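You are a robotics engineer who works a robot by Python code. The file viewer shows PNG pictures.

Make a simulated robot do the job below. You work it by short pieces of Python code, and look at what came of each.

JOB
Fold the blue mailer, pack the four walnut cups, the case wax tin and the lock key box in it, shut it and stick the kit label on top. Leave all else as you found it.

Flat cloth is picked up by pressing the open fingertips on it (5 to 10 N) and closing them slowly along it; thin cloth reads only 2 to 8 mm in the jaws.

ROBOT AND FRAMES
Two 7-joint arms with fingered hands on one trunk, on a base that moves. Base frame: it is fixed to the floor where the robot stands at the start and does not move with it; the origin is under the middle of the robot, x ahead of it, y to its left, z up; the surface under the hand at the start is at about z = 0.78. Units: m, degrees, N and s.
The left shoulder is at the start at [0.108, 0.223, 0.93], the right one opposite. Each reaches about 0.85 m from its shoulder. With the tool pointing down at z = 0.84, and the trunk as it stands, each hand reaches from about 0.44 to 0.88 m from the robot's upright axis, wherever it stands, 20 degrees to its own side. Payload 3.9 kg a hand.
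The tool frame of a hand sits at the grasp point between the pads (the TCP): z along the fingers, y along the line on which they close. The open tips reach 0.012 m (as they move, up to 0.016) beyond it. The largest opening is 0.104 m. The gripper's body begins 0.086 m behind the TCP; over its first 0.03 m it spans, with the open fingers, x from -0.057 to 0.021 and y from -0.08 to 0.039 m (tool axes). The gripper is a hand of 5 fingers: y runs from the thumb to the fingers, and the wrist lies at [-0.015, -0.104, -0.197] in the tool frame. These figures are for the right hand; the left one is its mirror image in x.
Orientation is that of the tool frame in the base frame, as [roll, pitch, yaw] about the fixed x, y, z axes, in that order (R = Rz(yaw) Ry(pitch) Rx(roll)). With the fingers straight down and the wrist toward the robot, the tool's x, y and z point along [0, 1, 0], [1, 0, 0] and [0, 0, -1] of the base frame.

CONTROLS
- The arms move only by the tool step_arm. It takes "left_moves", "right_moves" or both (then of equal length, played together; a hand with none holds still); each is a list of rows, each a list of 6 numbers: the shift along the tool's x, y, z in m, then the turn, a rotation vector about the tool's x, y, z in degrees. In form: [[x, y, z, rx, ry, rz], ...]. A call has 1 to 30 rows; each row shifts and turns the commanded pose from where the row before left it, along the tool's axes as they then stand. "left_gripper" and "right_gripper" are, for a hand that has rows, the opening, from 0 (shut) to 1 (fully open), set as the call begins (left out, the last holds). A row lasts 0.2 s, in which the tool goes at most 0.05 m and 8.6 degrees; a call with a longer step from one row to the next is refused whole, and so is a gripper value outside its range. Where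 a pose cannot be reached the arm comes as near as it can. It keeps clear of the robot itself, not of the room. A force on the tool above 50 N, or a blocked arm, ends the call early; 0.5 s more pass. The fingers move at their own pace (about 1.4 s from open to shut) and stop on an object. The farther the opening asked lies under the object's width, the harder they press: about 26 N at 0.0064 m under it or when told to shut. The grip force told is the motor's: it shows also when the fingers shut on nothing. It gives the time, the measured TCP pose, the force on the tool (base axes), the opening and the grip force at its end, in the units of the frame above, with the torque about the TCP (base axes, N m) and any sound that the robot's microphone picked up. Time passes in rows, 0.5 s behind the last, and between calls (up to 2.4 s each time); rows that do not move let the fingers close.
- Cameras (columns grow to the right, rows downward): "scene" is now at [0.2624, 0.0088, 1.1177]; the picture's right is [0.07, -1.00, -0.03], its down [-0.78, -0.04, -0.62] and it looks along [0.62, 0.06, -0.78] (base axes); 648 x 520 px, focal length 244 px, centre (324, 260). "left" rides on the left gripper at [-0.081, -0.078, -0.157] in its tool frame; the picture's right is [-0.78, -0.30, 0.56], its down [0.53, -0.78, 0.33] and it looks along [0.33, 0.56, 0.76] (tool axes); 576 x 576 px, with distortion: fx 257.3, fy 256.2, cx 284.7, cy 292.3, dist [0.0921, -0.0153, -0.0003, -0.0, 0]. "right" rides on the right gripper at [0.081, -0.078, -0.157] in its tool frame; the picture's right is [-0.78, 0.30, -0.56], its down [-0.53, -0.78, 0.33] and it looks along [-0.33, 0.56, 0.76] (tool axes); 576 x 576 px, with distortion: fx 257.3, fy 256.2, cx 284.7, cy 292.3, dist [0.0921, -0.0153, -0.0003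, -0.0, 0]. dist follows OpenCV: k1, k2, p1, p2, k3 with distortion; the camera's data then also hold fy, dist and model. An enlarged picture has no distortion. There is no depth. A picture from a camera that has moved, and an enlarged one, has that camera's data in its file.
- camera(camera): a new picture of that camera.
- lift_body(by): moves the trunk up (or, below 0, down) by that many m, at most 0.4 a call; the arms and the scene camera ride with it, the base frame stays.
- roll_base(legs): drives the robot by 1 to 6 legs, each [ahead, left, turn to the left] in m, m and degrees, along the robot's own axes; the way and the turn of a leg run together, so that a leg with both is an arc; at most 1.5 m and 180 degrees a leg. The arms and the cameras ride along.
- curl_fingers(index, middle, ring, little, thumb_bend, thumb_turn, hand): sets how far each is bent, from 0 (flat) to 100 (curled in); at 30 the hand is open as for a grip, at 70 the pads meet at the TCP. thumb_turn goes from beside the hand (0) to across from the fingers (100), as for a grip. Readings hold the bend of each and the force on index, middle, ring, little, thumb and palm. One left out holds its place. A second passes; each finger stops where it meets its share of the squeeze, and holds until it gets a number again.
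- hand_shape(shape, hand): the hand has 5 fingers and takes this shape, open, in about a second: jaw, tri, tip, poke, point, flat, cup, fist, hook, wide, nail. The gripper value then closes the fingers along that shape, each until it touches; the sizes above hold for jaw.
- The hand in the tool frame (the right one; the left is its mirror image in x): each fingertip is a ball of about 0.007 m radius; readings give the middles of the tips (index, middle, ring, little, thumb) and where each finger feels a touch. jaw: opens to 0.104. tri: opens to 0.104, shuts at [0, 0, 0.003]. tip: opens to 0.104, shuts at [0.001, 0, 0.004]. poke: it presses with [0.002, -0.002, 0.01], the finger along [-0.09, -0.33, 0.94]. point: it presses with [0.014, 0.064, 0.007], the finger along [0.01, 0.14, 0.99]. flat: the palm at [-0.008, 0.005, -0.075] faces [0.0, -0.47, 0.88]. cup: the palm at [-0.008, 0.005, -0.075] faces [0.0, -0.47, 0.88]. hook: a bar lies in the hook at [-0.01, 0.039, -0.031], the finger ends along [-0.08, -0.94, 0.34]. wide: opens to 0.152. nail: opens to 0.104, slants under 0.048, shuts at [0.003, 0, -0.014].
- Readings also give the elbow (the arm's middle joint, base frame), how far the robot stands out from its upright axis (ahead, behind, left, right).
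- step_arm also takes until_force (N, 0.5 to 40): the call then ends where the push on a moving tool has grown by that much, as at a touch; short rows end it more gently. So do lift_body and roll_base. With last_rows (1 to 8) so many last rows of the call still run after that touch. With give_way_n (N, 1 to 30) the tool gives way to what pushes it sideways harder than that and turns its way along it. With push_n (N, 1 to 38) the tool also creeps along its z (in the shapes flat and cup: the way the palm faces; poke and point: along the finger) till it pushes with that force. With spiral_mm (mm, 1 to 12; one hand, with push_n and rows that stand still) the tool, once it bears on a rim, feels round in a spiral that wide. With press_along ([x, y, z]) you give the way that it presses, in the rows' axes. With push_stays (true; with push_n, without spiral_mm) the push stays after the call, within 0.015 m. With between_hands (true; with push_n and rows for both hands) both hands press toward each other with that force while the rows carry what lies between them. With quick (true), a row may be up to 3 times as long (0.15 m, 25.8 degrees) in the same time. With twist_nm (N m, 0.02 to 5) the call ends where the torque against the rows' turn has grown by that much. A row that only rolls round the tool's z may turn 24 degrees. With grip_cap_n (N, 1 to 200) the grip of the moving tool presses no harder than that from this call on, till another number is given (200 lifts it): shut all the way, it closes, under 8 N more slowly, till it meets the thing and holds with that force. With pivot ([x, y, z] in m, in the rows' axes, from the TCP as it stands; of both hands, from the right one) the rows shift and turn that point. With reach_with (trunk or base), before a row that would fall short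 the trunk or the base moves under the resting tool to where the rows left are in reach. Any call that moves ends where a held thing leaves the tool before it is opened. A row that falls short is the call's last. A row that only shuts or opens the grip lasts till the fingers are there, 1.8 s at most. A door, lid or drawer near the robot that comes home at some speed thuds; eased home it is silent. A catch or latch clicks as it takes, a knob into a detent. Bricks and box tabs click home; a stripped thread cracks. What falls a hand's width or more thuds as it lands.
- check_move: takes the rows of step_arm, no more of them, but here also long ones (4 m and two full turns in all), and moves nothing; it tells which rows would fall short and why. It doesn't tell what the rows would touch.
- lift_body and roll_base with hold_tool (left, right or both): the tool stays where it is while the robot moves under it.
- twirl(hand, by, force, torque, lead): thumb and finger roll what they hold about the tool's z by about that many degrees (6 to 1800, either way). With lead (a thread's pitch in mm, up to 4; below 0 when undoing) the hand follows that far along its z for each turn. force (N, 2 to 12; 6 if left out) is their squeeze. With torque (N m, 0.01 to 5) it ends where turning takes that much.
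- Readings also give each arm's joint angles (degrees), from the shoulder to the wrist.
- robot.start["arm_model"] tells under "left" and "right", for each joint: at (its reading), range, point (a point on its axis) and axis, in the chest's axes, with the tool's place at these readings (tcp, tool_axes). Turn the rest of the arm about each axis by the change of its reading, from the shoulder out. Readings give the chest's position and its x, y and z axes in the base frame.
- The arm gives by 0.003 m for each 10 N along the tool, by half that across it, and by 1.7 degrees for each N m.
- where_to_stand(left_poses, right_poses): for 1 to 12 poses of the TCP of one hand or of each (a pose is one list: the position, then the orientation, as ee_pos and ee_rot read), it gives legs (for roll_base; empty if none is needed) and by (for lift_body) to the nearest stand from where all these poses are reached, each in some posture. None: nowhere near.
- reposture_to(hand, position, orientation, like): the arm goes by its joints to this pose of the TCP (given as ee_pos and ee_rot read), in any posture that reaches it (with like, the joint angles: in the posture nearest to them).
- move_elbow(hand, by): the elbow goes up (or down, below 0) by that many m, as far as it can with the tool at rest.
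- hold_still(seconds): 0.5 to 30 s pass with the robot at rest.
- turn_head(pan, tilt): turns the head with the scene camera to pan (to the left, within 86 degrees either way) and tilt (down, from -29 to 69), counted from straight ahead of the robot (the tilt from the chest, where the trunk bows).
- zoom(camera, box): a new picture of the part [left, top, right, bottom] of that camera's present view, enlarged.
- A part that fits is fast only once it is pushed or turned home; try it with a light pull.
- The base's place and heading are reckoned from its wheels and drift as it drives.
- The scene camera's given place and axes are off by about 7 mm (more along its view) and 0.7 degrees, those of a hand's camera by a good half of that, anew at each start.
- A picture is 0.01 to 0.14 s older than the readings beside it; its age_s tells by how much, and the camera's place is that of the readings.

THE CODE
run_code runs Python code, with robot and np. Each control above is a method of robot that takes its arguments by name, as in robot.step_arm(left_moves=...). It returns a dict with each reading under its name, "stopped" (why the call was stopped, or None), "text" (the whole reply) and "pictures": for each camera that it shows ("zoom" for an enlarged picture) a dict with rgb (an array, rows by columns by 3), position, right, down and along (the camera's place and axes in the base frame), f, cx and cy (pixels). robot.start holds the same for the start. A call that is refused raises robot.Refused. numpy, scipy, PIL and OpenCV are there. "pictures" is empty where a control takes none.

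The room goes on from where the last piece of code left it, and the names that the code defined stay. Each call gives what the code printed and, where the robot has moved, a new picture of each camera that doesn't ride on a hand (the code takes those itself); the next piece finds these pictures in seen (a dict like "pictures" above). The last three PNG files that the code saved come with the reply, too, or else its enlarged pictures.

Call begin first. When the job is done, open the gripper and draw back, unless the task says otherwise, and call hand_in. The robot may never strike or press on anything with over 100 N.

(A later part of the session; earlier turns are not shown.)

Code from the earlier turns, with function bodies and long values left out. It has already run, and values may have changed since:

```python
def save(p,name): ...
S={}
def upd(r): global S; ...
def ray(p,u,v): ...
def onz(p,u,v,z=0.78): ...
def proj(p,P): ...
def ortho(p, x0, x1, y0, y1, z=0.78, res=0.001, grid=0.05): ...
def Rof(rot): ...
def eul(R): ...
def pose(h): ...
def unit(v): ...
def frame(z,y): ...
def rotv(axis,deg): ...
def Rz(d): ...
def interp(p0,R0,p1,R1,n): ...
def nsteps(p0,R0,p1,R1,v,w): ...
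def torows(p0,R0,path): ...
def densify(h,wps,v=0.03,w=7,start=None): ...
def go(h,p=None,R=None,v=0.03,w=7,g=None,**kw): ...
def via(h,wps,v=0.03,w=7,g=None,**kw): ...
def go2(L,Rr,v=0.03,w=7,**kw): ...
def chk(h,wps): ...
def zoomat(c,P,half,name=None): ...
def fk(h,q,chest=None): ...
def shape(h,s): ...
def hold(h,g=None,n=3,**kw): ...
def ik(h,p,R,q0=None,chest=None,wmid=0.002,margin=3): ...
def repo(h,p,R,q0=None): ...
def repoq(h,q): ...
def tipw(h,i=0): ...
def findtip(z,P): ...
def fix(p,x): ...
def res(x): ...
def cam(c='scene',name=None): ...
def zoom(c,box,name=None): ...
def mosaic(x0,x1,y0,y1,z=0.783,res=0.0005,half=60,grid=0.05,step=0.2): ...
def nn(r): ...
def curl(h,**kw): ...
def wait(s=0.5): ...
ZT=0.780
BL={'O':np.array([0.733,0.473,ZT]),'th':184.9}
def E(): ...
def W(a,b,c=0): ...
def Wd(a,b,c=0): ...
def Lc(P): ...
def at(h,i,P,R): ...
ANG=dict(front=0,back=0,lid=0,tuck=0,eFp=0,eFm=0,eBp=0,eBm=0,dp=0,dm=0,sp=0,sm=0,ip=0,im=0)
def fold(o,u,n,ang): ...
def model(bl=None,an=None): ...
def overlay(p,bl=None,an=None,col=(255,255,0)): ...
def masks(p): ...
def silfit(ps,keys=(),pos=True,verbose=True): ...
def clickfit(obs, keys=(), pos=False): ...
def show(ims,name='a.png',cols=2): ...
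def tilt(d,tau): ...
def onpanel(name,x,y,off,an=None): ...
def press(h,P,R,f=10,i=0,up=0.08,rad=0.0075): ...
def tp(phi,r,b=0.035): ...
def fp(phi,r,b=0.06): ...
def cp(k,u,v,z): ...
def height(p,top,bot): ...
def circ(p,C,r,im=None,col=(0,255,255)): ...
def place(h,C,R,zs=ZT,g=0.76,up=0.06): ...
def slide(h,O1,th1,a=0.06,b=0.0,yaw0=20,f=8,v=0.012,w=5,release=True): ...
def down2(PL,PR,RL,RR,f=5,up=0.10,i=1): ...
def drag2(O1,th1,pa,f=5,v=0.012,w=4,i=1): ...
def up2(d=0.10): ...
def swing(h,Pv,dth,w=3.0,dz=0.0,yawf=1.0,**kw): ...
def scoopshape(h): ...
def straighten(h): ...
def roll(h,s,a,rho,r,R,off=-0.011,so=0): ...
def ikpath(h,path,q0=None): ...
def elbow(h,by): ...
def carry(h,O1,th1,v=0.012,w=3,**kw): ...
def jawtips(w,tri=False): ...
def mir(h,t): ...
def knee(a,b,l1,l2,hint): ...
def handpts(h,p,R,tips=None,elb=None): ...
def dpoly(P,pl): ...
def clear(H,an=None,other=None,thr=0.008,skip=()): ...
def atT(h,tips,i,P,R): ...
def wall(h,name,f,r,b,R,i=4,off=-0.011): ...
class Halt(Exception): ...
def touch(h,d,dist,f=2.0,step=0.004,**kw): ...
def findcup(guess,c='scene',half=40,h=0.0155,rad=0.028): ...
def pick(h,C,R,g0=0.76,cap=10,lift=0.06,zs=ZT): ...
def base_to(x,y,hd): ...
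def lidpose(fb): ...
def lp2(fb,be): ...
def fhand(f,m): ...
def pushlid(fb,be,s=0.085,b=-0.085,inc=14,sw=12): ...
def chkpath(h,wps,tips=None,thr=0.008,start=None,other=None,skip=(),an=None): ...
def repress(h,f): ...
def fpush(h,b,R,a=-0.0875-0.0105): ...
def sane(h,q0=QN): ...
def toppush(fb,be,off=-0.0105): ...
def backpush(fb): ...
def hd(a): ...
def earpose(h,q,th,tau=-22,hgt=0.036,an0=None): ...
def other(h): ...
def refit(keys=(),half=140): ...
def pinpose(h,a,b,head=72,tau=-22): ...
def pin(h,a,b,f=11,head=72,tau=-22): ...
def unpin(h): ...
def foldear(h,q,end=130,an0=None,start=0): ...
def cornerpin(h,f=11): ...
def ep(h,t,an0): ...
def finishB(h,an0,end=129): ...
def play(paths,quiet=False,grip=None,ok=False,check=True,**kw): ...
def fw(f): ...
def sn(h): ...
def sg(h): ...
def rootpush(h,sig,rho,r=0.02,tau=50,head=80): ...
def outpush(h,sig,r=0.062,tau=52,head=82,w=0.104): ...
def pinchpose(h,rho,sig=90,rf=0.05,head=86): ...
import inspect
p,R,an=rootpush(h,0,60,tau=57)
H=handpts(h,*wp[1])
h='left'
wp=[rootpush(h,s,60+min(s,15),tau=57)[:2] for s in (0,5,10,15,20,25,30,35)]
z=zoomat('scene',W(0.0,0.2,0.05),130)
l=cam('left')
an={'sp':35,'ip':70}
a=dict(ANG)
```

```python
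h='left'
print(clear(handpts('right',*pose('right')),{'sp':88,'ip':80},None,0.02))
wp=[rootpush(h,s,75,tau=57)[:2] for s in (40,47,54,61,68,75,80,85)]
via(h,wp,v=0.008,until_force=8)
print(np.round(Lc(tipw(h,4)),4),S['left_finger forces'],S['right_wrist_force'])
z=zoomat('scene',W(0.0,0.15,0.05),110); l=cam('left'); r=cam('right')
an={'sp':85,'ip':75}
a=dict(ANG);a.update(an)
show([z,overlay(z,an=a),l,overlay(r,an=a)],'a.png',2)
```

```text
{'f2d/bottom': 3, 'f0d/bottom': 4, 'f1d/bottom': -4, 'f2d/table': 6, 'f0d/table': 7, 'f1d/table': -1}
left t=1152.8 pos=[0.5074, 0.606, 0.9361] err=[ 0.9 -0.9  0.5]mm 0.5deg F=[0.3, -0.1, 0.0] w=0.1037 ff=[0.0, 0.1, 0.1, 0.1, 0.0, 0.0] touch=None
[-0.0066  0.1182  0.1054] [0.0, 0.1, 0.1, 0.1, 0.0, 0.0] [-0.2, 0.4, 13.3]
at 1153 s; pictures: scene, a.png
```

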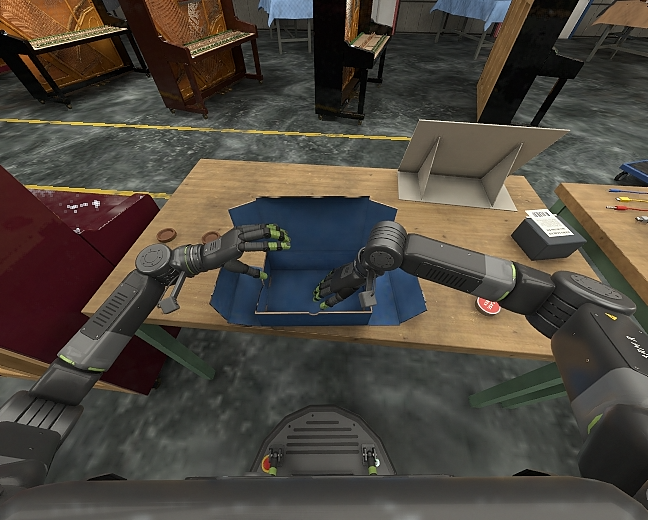

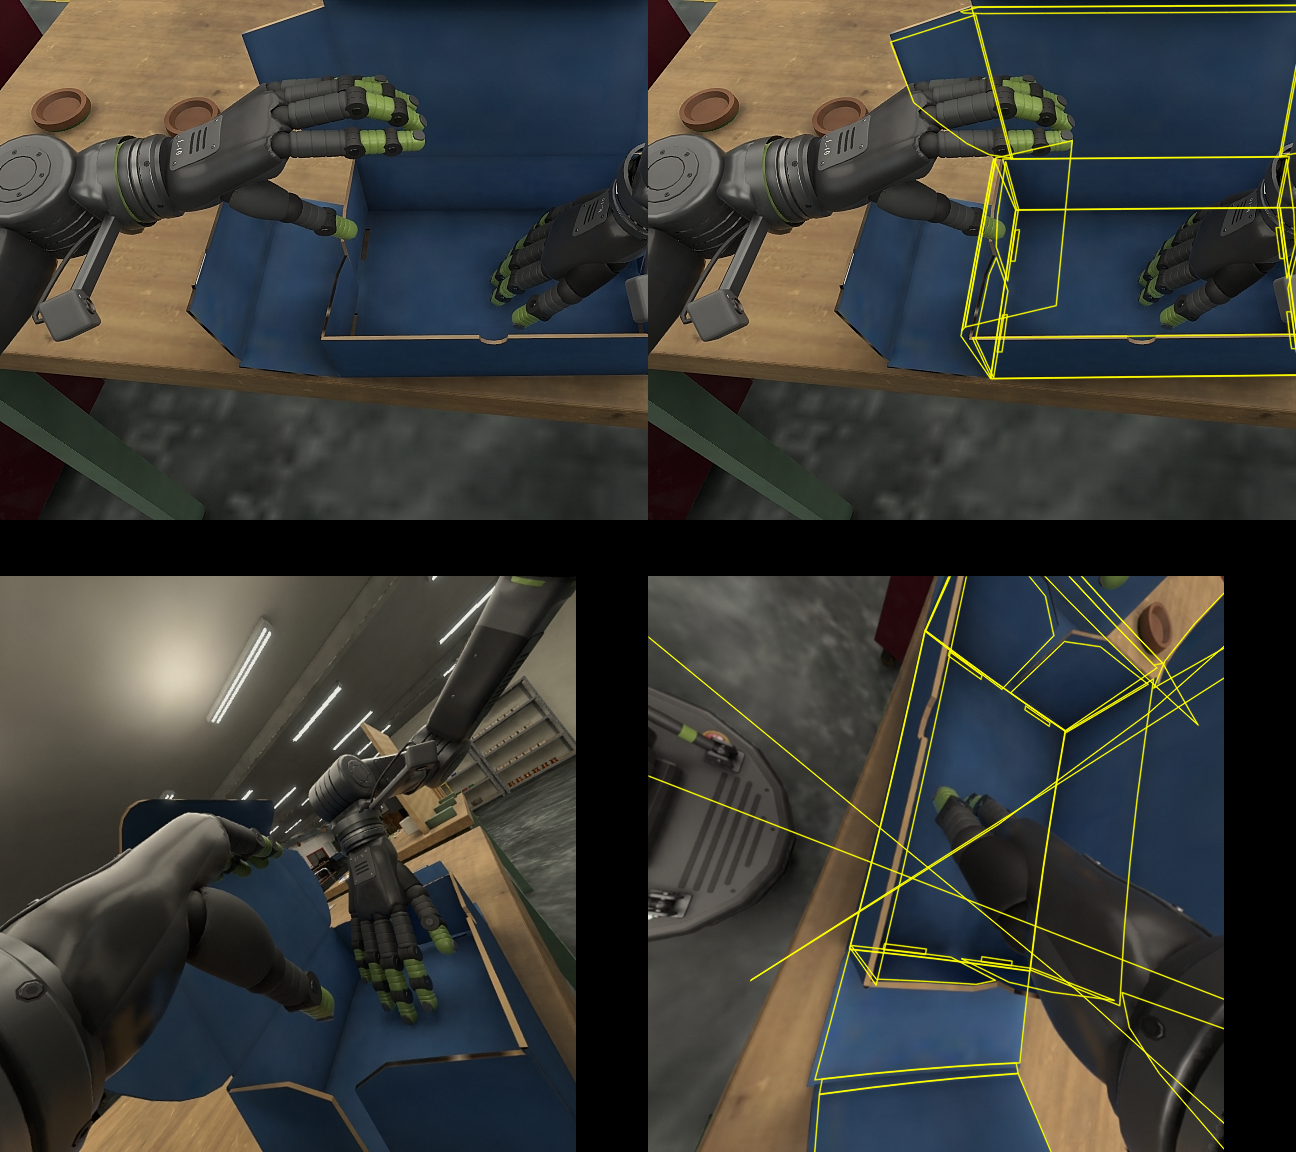

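```python
h='left'
p,R=pose(h); go(h,p+Wd(-0.02,0.17,0.07),R,quiet=True)
ANG['sp']=8;ANG['ip']=65
z=zoomat('scene',W(0.0,0.15,0.05),110)
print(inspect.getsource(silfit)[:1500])
show([z,overlay(z)],'a.png',2)
```

```text
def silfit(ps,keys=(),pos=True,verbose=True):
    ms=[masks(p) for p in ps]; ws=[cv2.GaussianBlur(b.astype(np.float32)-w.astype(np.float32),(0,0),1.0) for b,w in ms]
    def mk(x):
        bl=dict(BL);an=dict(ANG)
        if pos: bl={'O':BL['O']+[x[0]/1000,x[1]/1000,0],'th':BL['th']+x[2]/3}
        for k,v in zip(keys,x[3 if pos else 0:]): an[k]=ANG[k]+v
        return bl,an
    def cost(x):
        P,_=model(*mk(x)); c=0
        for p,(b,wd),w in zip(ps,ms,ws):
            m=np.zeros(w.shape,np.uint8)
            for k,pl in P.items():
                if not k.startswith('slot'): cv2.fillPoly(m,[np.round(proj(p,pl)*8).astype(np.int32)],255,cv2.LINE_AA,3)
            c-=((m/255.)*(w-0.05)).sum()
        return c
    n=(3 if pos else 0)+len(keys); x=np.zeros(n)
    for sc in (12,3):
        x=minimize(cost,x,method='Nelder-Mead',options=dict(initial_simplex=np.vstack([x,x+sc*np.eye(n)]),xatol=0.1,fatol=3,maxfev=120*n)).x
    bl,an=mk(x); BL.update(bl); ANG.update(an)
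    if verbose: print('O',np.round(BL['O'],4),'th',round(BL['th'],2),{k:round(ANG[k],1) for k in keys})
at 1155 s; pictures: scene, a.png
```

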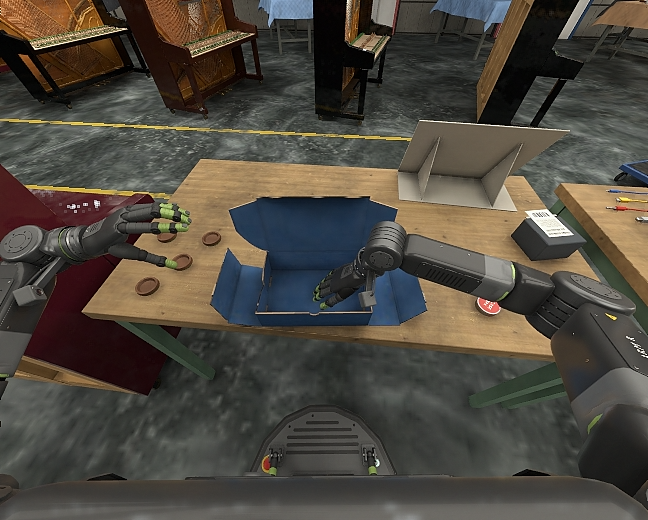

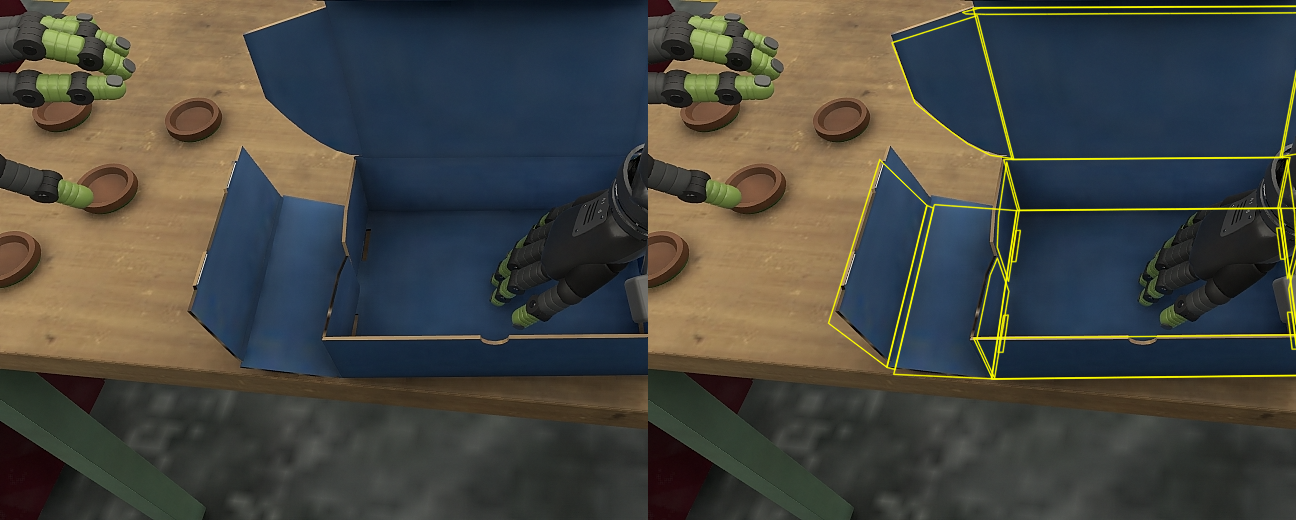

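```python
ANG['sp']=16;ANG['ip']=62
silfit([z],['sp','ip'],pos=False)
h='left'
for tau in (55,60):
  for sig,r in ((ANG['sp'],0.085),(ANG['sp'],0.075),(25,0.072),(35,0.068),(45,0.064),(60,0.06),(75,0.06),(90,0.06)):
    p,R,an=outpush(h,sig,r=r,tau=tau)
    H=handpts(h,p,R,mir(h,jawtips(0.104)))
    cm=[]
    for c in [(0.53,0.99),(0.72,0.865),(0.625,0.93)]:
        d=np.hypot(H[0][:,0]-c[0],H[0][:,1]-c[1])-0.028; dz=H[0][:,2]-ZT-0.016
        cm.append(round(min(np.hypot(np.maximum(d,0),np.maximum(dz,0))-H[1]),3))
    print(tau,round(sig),np.round(Lc(p+R@mir(h,jawtips(0.104)[4])),3),clear(H,an,None,0.008),min(cm))
show([z,overlay(z)],'a.png',2)
```

```text
O [0.5083 0.5173 0.78  ] th 359.31 {'sp': np.float64(18.8), 'ip': np.float64(62.0)}
55 19 [-0.008  0.215  0.02 ] {'thd/sp': 2, 'thd/kp': 1, 'thd/ip': 2, 'th1/ip': 6} 0.047
55 19 [-0.008  0.206  0.016] {'thd/sp': -3, 'th1/sp': 5, 'thd/kp': -4, 'th1/kp': -2, 'thd/ip': -3, 'th1/ip': -3, 'thd/table': 8} 0.049
55 25 [-0.008  0.201  0.023] {'thd/sp': -4, 'th1/sp': 3, 'thd/kp': -4, 'th1/kp': -3, 'thd/ip': -3, 'th1/ip': -3} 0.057
55 35 [-0.008  0.193  0.033] {'thd/sp': -3, 'th1/sp': 1, 'thd/kp': -3, 'th1/kp': -2, 'thd/ip': 0, 'th1/ip': -2, 'f3p/ip': 8} 0.069
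55 45 [-0.008  0.184  0.04 ] {'thd/sp': -1, 'th1/sp': 0, 'thd/kp': -1, 'th1/kp': -1, 'f0p/ip': 5, 'f1p/ip': 7, 'f2d/ip': 6, 'f0d/ip': 6, 'f2p/ip': 5, 'thd/ip': 3, 'f3d/ip': 6, 'th1/ip': 0, 'f1d/ip': 8, 'f3p/ip': 6} 0.08
55 60 [-0.008  0.171  0.049] {'thd/sp': 0, 'th1/sp': 3, 'thd/kp': 4, 'th1/kp': 3, 'f2d/ip': 4, 'f0d/ip': 2, 'f3d/ip': 6, 'th1/ip': 7, 'f1d/ip': 3} 0.095
55 75 [-0.008  0.158  0.058] {'thd/sp': 0, 'thd/kp': 8, 'f0d/ip': 6, 'f1d/ip': 7} 0.11
55 90 [-0.008  0.142  0.063] {'thd/eFp': 4, 'thd/sp': 0} 0.123
60 19 [-0.008  0.215  0.02 ] {'thd/sp': 2, 'thd/kp': 1, 'thd/ip': 3} 0.03
60 19 [-0.008  0.206  0.016] {'thd/sp': -2, 'th1/sp': 6, 'thd/kp': -3, 'th1/kp': 0, 'thd/ip': -2, 'th1/ip': -1, 'thd/table': 8} 0.033
60 25 [-0.008  0.201  0.023] {'thd/sp': -3, 'th1/sp': 4, 'thd/kp': -3, 'th1/kp': -1, 'thd/ip': -1, 'th1/ip': -1} 0.04
60 35 [-0.008  0.193  0.033] {'thd/sp': -2, 'th1/sp': 2, 'thd/kp': -2, 'th1/kp': 0, 'thd/ip': 1, 'th1/ip': 0, 'f3p/ip': 7} 0.052
60 45 [-0.008  0.184  0.04 ] {'thd/sp': 0, 'th1/sp': 2, 'thd/kp': 1, 'th1/kp': 1, 'f0p/ip': 5, 'f1p/ip': 6, 'f2d/ip': 6, 'f0d/ip': 5, 'f2p/ip': 6, 'thd/ip': 5, 'f3d/ip': 6, 'th1/ip': 3, 'f1d/ip': 6} 0.063
60 60 [-0.008  0.171  0.049] {'thd/sp': 0, 'th1/sp': 5, 'thd/kp': 5, 'th1/kp': 5, 'f2d/ip': 5, 'f0d/ip': 3, 'f1d/ip': 4} 0.078
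60 75 [-0.008  0.158  0.058] {'thd/sp': 0} 0.093
60 90 [-0.008  0.142  0.063] {'thd/eFp': 4, 'thd/sp': 0} 0.107
at 1155 s; pictures: a.png
```

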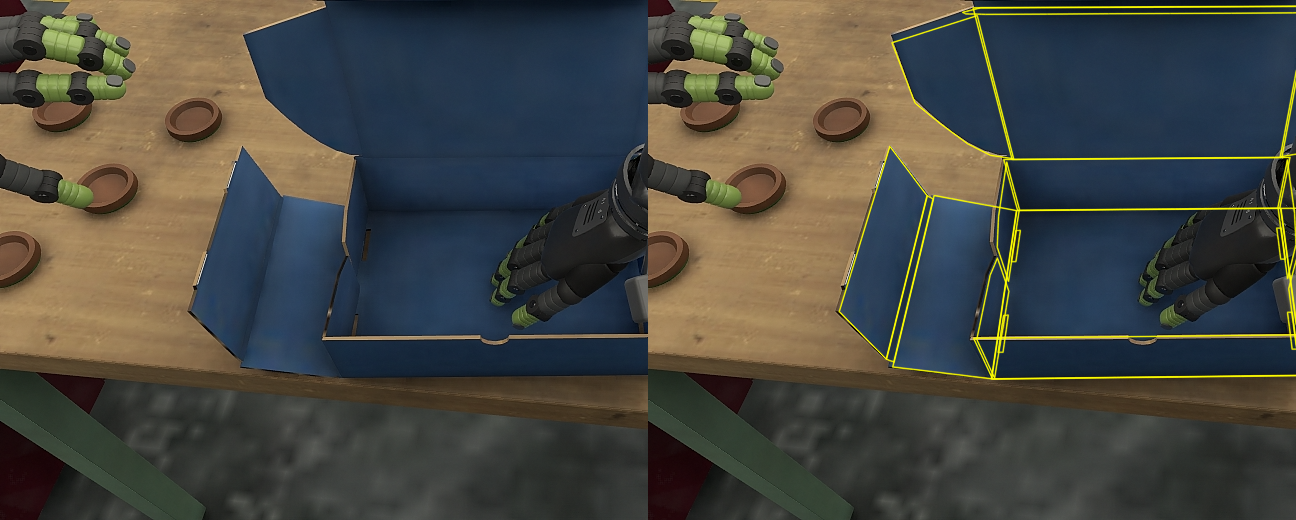

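```python
h='left'
upd(robot.curl_fingers(index=17,middle=17,ring=17,little=17,hand='left')); print(np.round(S['left_fingertips'],3).tolist())
p,R,an=outpush(h,19,r=0.075,tau=60)
wp=[(p+Wd(0,0.07,0.08),R),(p+Wd(0,0.05,0.006),R),(p+Wd(0,0.022,-0.002),R)]
print(chkpath(h,wp,thr=0.008))
via(h,wp[:1],v=0.03,quiet=True); via(h,wp[1:],v=0.012,until_force=6)
wp=[(p+Wd(0,0,-0.002),R)]+[outpush(h,s,r=r,tau=60)[:2] for s,r in ((25,0.07),(35,0.064),(45,0.06),(55,0.058))]
via(h,wp,v=0.008,until_force=8)
print(np.round(Lc(tipw(h,4)),4),S['left_finger forces'],S['right_wrist_force'])
z=zoomat('scene',W(0.0,0.15,0.05),110); l=cam('left'); r=cam('right')
a=dict(ANG);a.update({'sp':55})
show([z,overlay(z,an=a),l,overlay(r,an=a)],'a.png',2)
```

```text
[[-0.007, 0.066, -0.001], [0.01, 0.079, -0.001], [0.029, 0.078, -0.007], [0.046, 0.061, -0.022], [0.0, -0.059, 0.002]]
{'thd/table': 6}
left t=1163.0 pos=[0.5067, 0.7189, 0.848] err=[0.2 0.9 1.1]mm 0.3deg F=[0.2, 0.5, -0.2] w=0.1218 ff=[0.0, 0.0, 0.0, 0.0, 0.1, 0.1] touch=None
left t=1166.2 pos=[0.5053, 0.6645, 0.8766] err=[-0.5  0.5  0.3]mm 0.4deg F=[1.1, 2.0, 0.5] w=0.1241 ff=[0.0, 0.1, 0.0, 0.0, 2.4, 0.1] touch=[None, None, None, None, [-0.0019, -0.0484, -0.0152]]
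[-0.0079  0.1775  0.0418] [0.0, 0.1, 0.0, 0.0, 2.4, 0.1] [-0.7, -1.5, 13.2]
at 1166 s; pictures: scene, a.png
```

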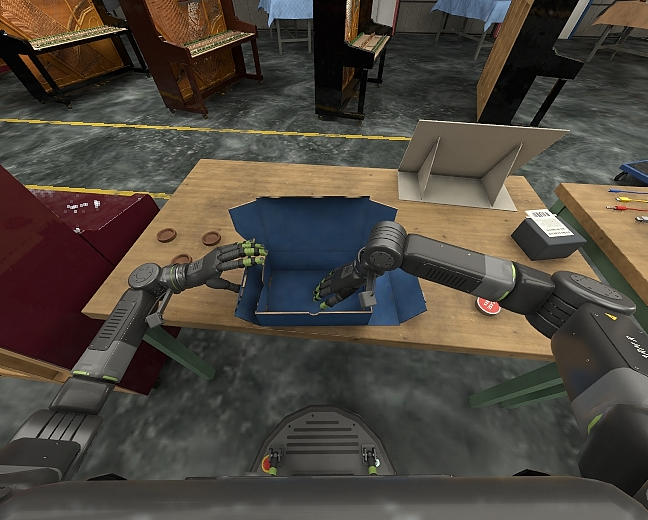

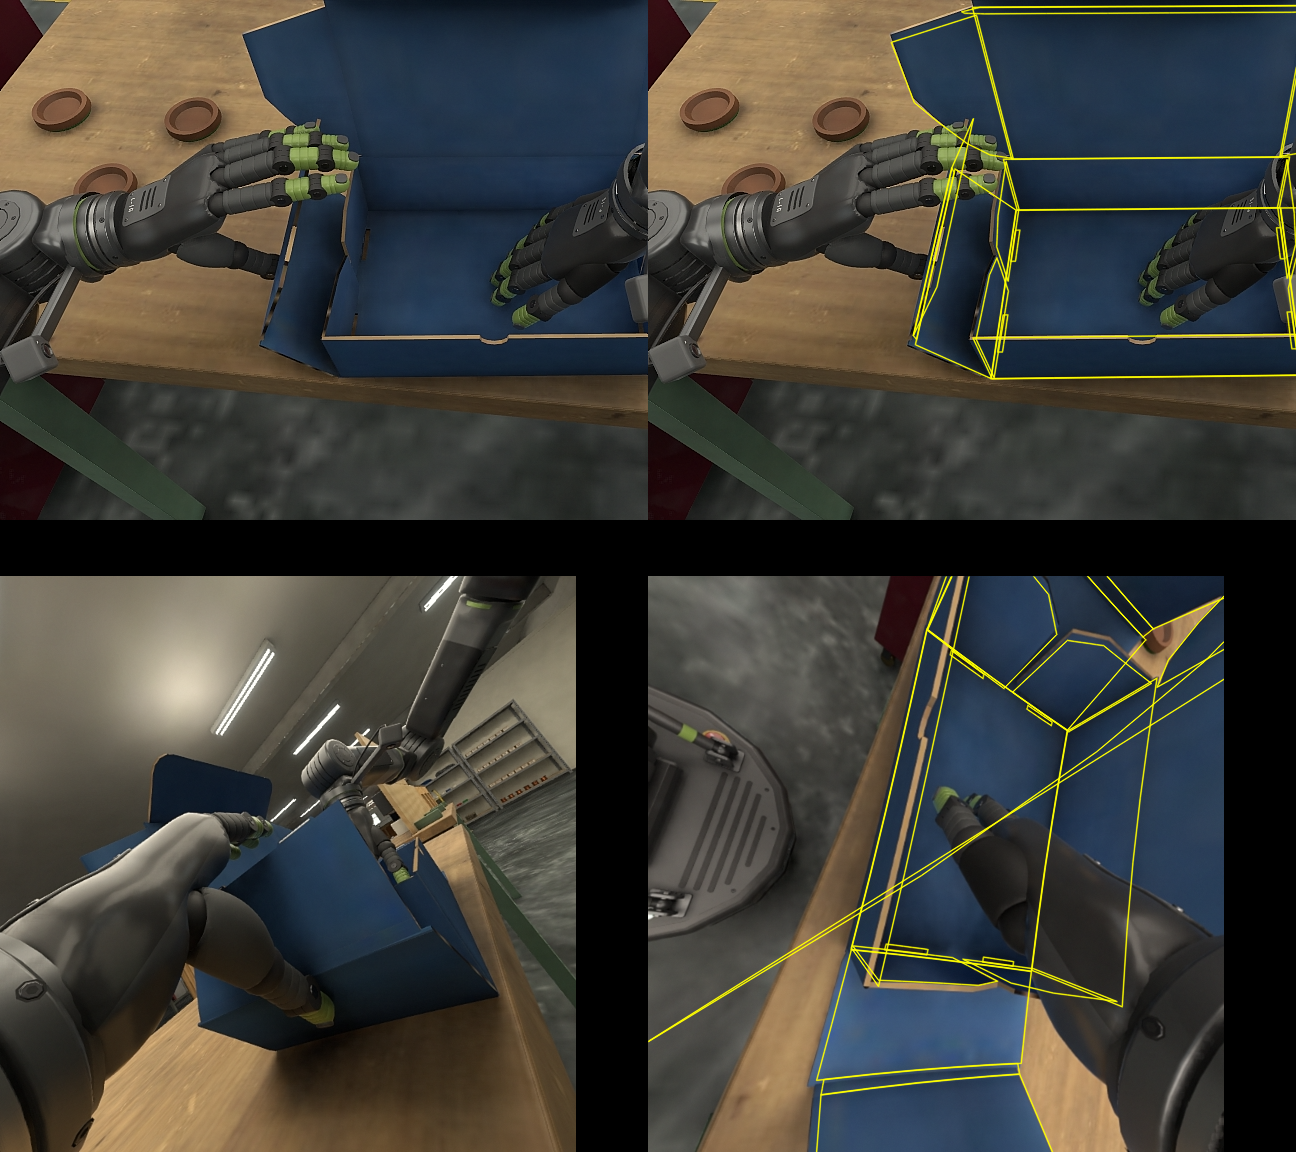

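```python
h='left'
wp=[outpush(h,s,r=r,tau=t)[:2] for s,r,t in ((65,0.058,60),(75,0.058,59),(83,0.058,58),(90,0.058,57))]
via(h,wp,v=0.007,until_force=8)
print(np.round(Lc(tipw(h,4)),4),S['left_finger forces'],S['right_wrist_force'])
z=zoomat('scene',W(0.0,0.12,0.06),80); l=cam('left'); r=cam('right')
a=dict(ANG);a.update({'sp':90})
show([z,overlay(z,an=a),l,r],'a.png',2)
for rho in (60,75,90,105,120,135,150,165,180):
    p,R,an,w,tau=pinchpose(h,rho); print(rho,round(w,3),round(tau),np.round(Lc(p),3),clear(handpts(h,p,R,mir(h,jawtips(w))),an,handpts('right',*pose('right')),0.004))
```

```text
left t=1168.4 pos=[0.5067, 0.6303, 0.8927] err=[0.9 0.2 0.9]mm 0.8deg F=[0.0, 1.6, -0.3] w=0.1256 ff=[0.1, 0.1, 0.0, 0.0, 2.1, 0.0] touch=[None, None, None, None, [-0.0002, -0.0596, 0.0048]]
[-0.0076  0.1457  0.0596] [0.1, 0.1, 0.0, 0.0, 2.1, 0.0] [-0.6, -0.8, 13.5]
60 0.065 48 [-0.006  0.118  0.094] {'thd/sp': 0, 'f2d/ip': 1, 'f0d/ip': -2, 'f1d/ip': -2, 'hands': (93, 'f1d', 'f0p')}
75 0.063 38 [-0.006  0.114  0.089] {'thd/sp': 0, 'f2d/ip': 2, 'f0d/ip': -2, 'f1d/ip': -2, 'hands': (80, 'f1d', 'f0p')}
90 0.06 27 [-0.006  0.111  0.082] {'thd/sp': 0, 'f2d/ip': 2, 'f0d/ip': -2, 'f1d/ip': -2, 'hands': (70, 'f1d', 'f0p')}
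105 0.058 21 [-0.006  0.11   0.073] {'thd/sp': 0, 'f2d/ip': 2, 'f0d/ip': -2, 'f1d/ip': -2, 'hands': (64, 'f1d', 'f0p')}
120 0.054 14 [-0.006  0.11   0.064] {'thd/sp': 0, 'f2d/ip': 3, 'f0d/ip': -2, 'f1d/ip': -2, 'hands': (64, 'f1d', 'f0p')}
135 0.047 8 [-0.006  0.113  0.055] {'thd/sp': 0, 'f2d/ip': 3, 'f0d/ip': -2, 'f1d/ip': -1, 'hands': (68, 'f1d', 'f0p')}
150 0.038 3 [-0.006  0.117  0.047] {'thd/sp': 0, 'f2d/ip': 3, 'f0d/ip': -2, 'f1d/ip': -1, 'hands': (71, 'f1p', 'f0p')}
165 0.027 -2 [-0.007  0.122  0.041] {'thd/sp': 0, 'f2d/ip': 3, 'f0d/ip': -2, 'f1d/ip': -1, 'hands': (74, 'f1p', 'f0p')}
180 0.015 -6 [-0.007  0.128  0.036] {'thd/sp': 0, 'f2d/ip': 2, 'f0d/ip': -2, 'f3d/ip': 4, 'f1d/ip': 0, 'hands': (84, 'f1p', 'f0p')}
at 1168 s; pictures: scene, a.png
```

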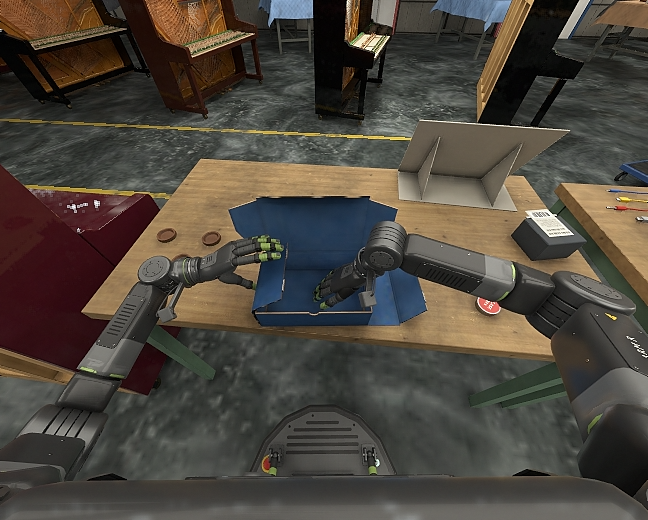

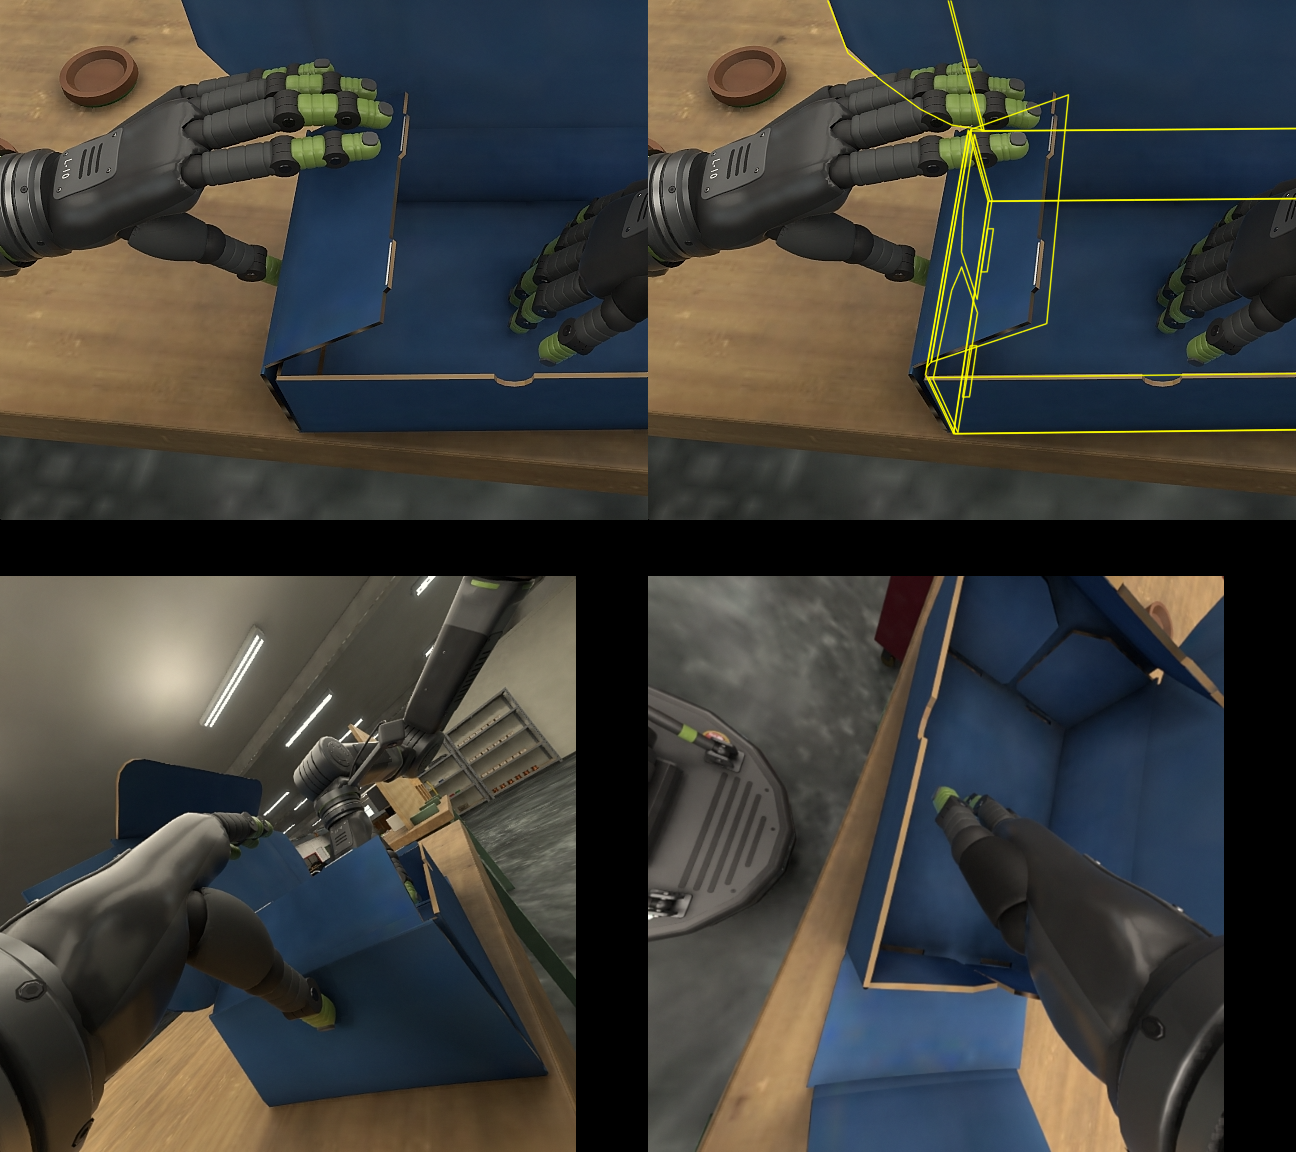

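```python
h='left'
def st(h): print(' thumb',np.round(Lc(tipw(h,4)),4),'idx',np.round(Lc(tipw(h,0)),4),'mid',np.round(Lc(tipw(h,1)),4),'w',S[h+'_grip_width'],S[h+'_finger forces'],S[h+'_wrist_force'],'other',S[('right' if h=='left' else 'left')+'_wrist_force'])
p,R=pose(h); go(h,p+Wd(0,-0.006,0.001),R,v=0.003,until_force=6,quiet=True); st(h)
hold(h,1.0,4); st(h)
T0=tipw(h,4).copy()
for w,tau in ((0.09,54),(0.078,51),(0.068,48)):
    R=tilt(hd(-84),tau); go(h,atT(h,jawtips(w),4,T0,R),R,v=0.005,g=w/0.104,quiet=True); st(h)
z=zoomat('scene',W(0.0,0.12,0.06),80); l=cam('left'); r=cam('right')
a=dict(ANG);a.update({'sp':90})
show([z,overlay(z,an=a),l,r],'a.png',2)
```

```text
thumb [-0.0077  0.1421  0.0597] idx [-0.0073  0.0716  0.1812] mid [0.0122 0.0671 0.1818] w 0.1268 [0.0, 0.0, 0.1, 0.0, 4.4, 0.1] [0.6, 3.6, 0.1] other [-0.4, -1.0, 15.0]
 thumb [-0.0087  0.1408  0.0603] idx [-0.006   0.0731  0.16  ] mid [0.0119 0.0751 0.1593] w 0.0964 [0.0, 0.0, 0.1, 0.1, 6.6, 0.0] [-0.5, 7.4, -1.2] other [1.7, -0.3, 13.9]
 thumb [-0.0076  0.1411  0.0578] idx [-0.0083  0.0801  0.14  ] mid [0.0087 0.0774 0.145 ] w 0.092 [0.0, 0.1, 0.0, 0.1, 3.8, 0.1] [-0.2, 2.8, -0.6] other [-0.6, -2.5, 15.9]
 thumb [-0.0093  0.1429  0.058 ] idx [-0.0097  0.0839  0.129 ] mid [0.0069 0.083  0.1329] w 0.0853 [0.0, 0.0, 0.0, 0.0, 2.0, 0.0] [1.6, 2.0, 0.3] other [0.9, -0.8, 13.3]
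 thumb [-0.0072  0.1424  0.0557] idx [-0.0077  0.0846  0.1177] mid [0.0096 0.0833 0.1235] w 0.0782 [0.0, 0.1, 0.0, 0.0, 3.2, 0.1] [-1.2, 3.0, 1.3] other [-1.0, -0.5, 12.9]
at 1174 s; pictures: scene, a.png
```

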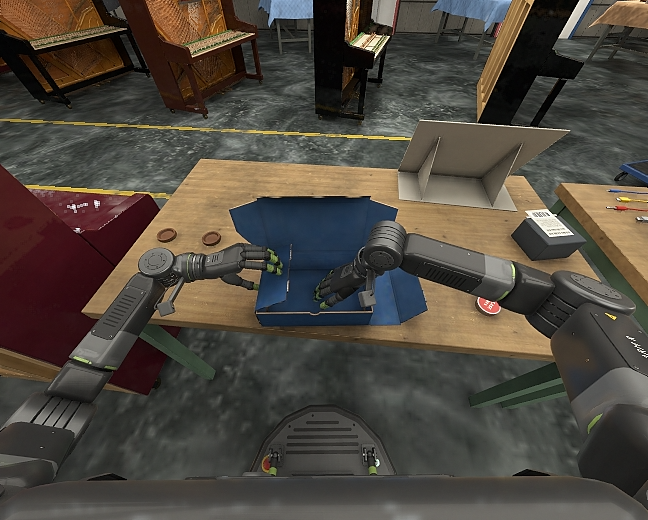

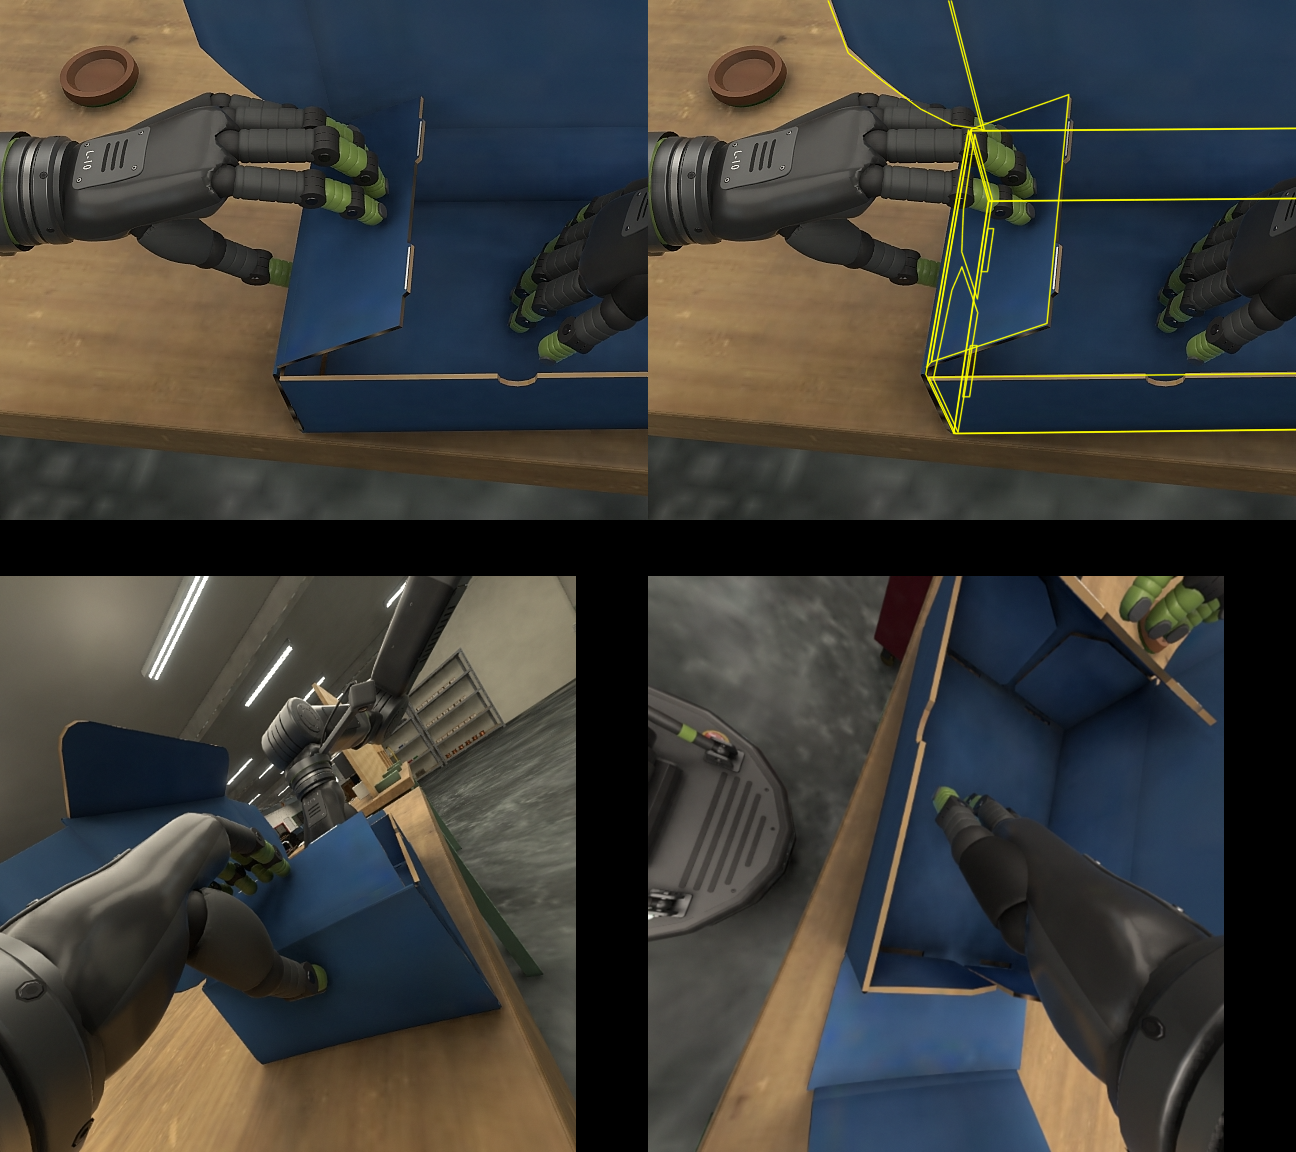

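```python
h='left'
BL['O']=BL['O']+Wd(0,-0.0015,0)
for rho,ww in ((75,0.063),(90,0.059),(105,None),(120,0.053)):
    p,R,an,w,tau=pinchpose(h,rho)
    go(h,p,R,v=0.006,w=5,g=None if ww is None else ww/0.104,quiet=True,until_force=9); print(rho); st(h)
z=zoomat('scene',W(0.0,0.12,0.06),80); l=cam('left'); r=cam('right')
a=dict(ANG);a.update({'sp':90,'ip':120})
show([z,overlay(z,an=a),l,r],'a.png',2)
```

```text
75
 thumb [-0.0071  0.1431  0.0604] idx [-0.0072  0.0856  0.1045] mid [0.009  0.0828 0.1071] w 0.0597 [0.6, 0.0, 0.0, 0.0, 3.5, 0.0] [-0.6, 2.0, 0.1] other [0.3, -1.4, 13.7]
90
 thumb [-0.0058  0.1442  0.0612] idx [-0.0098  0.0764  0.0941] mid [0.0075 0.0771 0.0952] w 0.0596 [0.1, 0.6, 0.0, 0.0, 1.7, 0.1] [0.7, 2.3, -1.2] other [-0.9, -1.7, 14.5]
105
 thumb [-0.007   0.1435  0.0599] idx [-0.0088  0.0741  0.0852] mid [0.0085 0.0747 0.0862] w 0.0584 [0.0, 1.2, 0.0, 0.0, 4.2, 0.1] [0.9, 5.1, 3.6] other [-0.7, -1.8, 13.0]
120
 thumb [-0.008   0.1429  0.0517] idx [-0.01    0.0795  0.0669] mid [0.0062 0.0775 0.0677] w 0.0513 [1.1, 0.2, 0.3, 0.0, 4.2, 0.1] [0.7, 4.1, 4.7] other [0.3, -1.2, 15.6]
at 1178 s; pictures: scene, a.png
```

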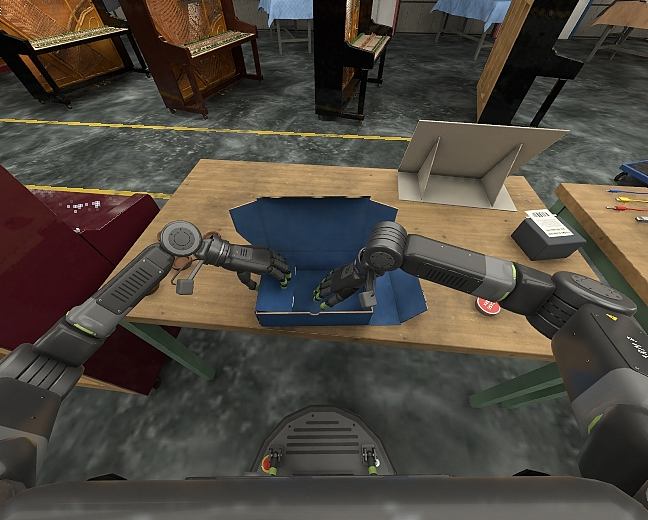

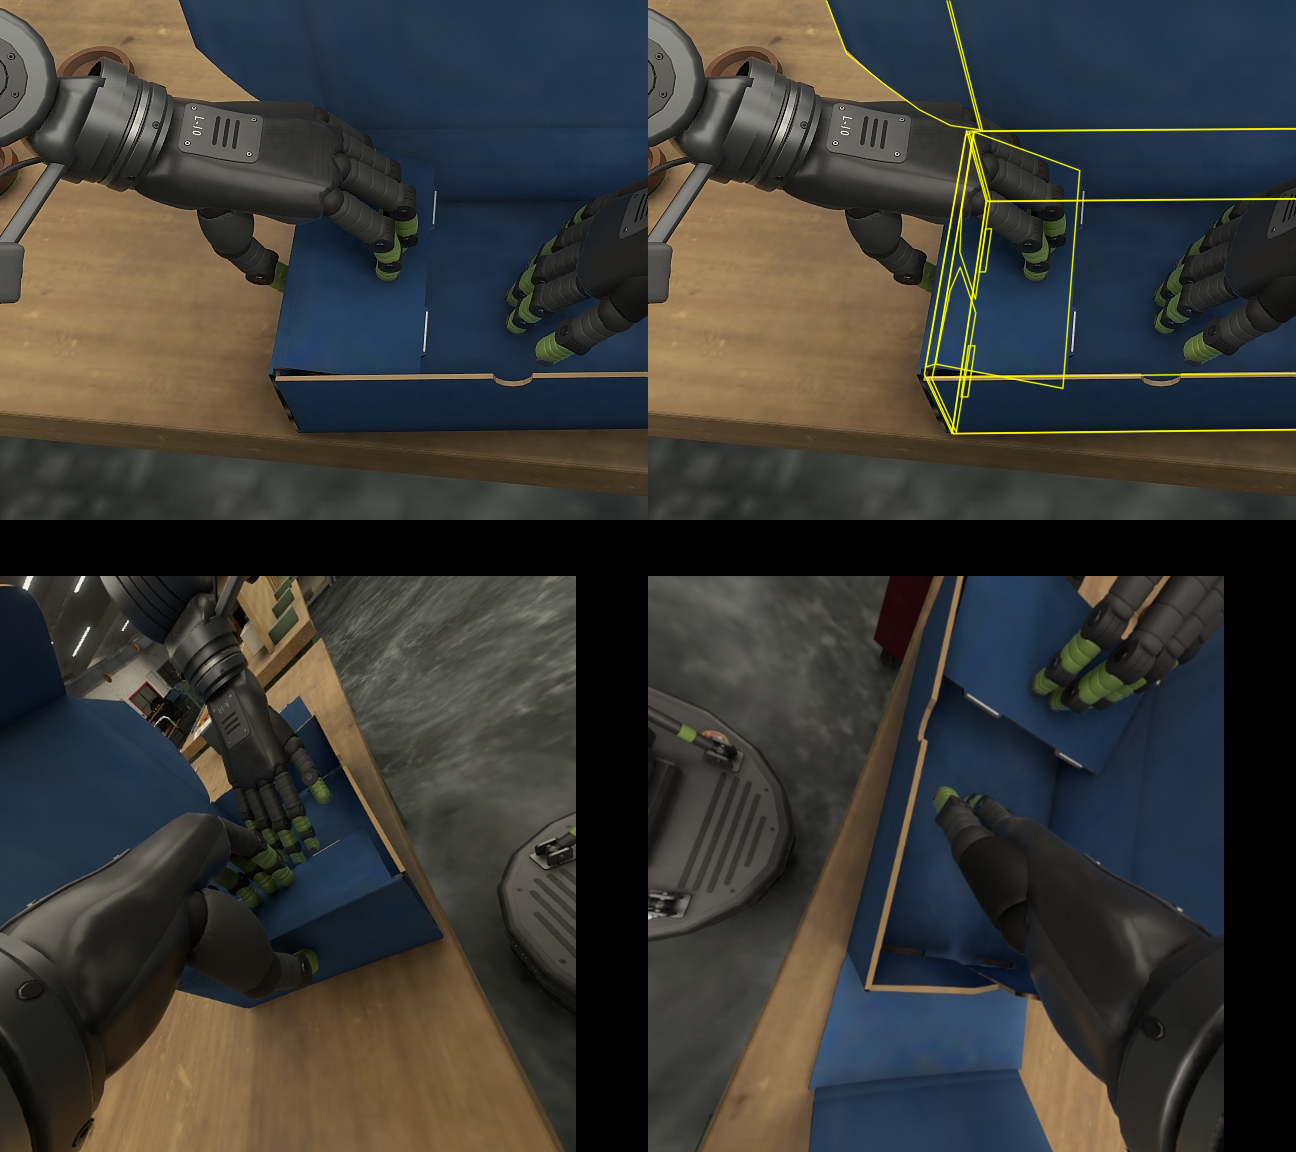

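```python
h='left'
for rho in (133,145,156,166):
    p,R,an,w,tau=pinchpose(h,rho)
    go(h,p,R,v=0.005,w=4,g=w/0.104,quiet=True,until_force=10); print(rho,round(w,3)); st(h)
z=zoomat('scene',W(0.0,0.12,0.06),80); l=cam('left'); r=cam('right')
a=dict(ANG);a.update({'sp':90,'ip':166})
show([z,overlay(z,an=a),l,r],'a.png',2)
```

```text
133 0.048
 thumb [-0.0077  0.1418  0.0475] idx [-0.0096  0.081   0.057 ] mid [0.0081 0.0804 0.0573] w 0.0475 [1.4, 0.6, 0.4, 0.1, 6.9, 0.0] [-1.5, 4.9, 5.7] other [-0.7, -0.5, 14.7]
145 0.041
 thumb [-0.0084  0.1424  0.0486] idx [-0.0115  0.0879  0.0506] mid [0.0059 0.0869 0.0517] w 0.0423 [2.2, 0.2, 0.9, 0.0, 7.3, 0.0] [0.5, 4.3, 6.2] other [0.0, 0.2, 14.8]
156 0.034
 thumb [-0.0096  0.1417  0.0398] idx [-0.0125  0.0981  0.0396] mid [0.0042 0.0962 0.0394] w 0.0353 [2.7, 0.3, 0.0, 0.1, 8.2, 0.0] [0.6, 5.8, 7.4] other [-0.9, -2.5, 14.6]
166 0.026
 thumb [-0.0076  0.1425  0.0379] idx [-0.0117  0.1045  0.0358] mid [0.0068 0.103  0.0354] w 0.0293 [2.9, 0.0, 0.0, 0.0, 7.0, 0.1] [-1.1, 5.1, 7.1] other [0.5, -1.1, 14.9]
at 1182 s; pictures: scene, a.png
```

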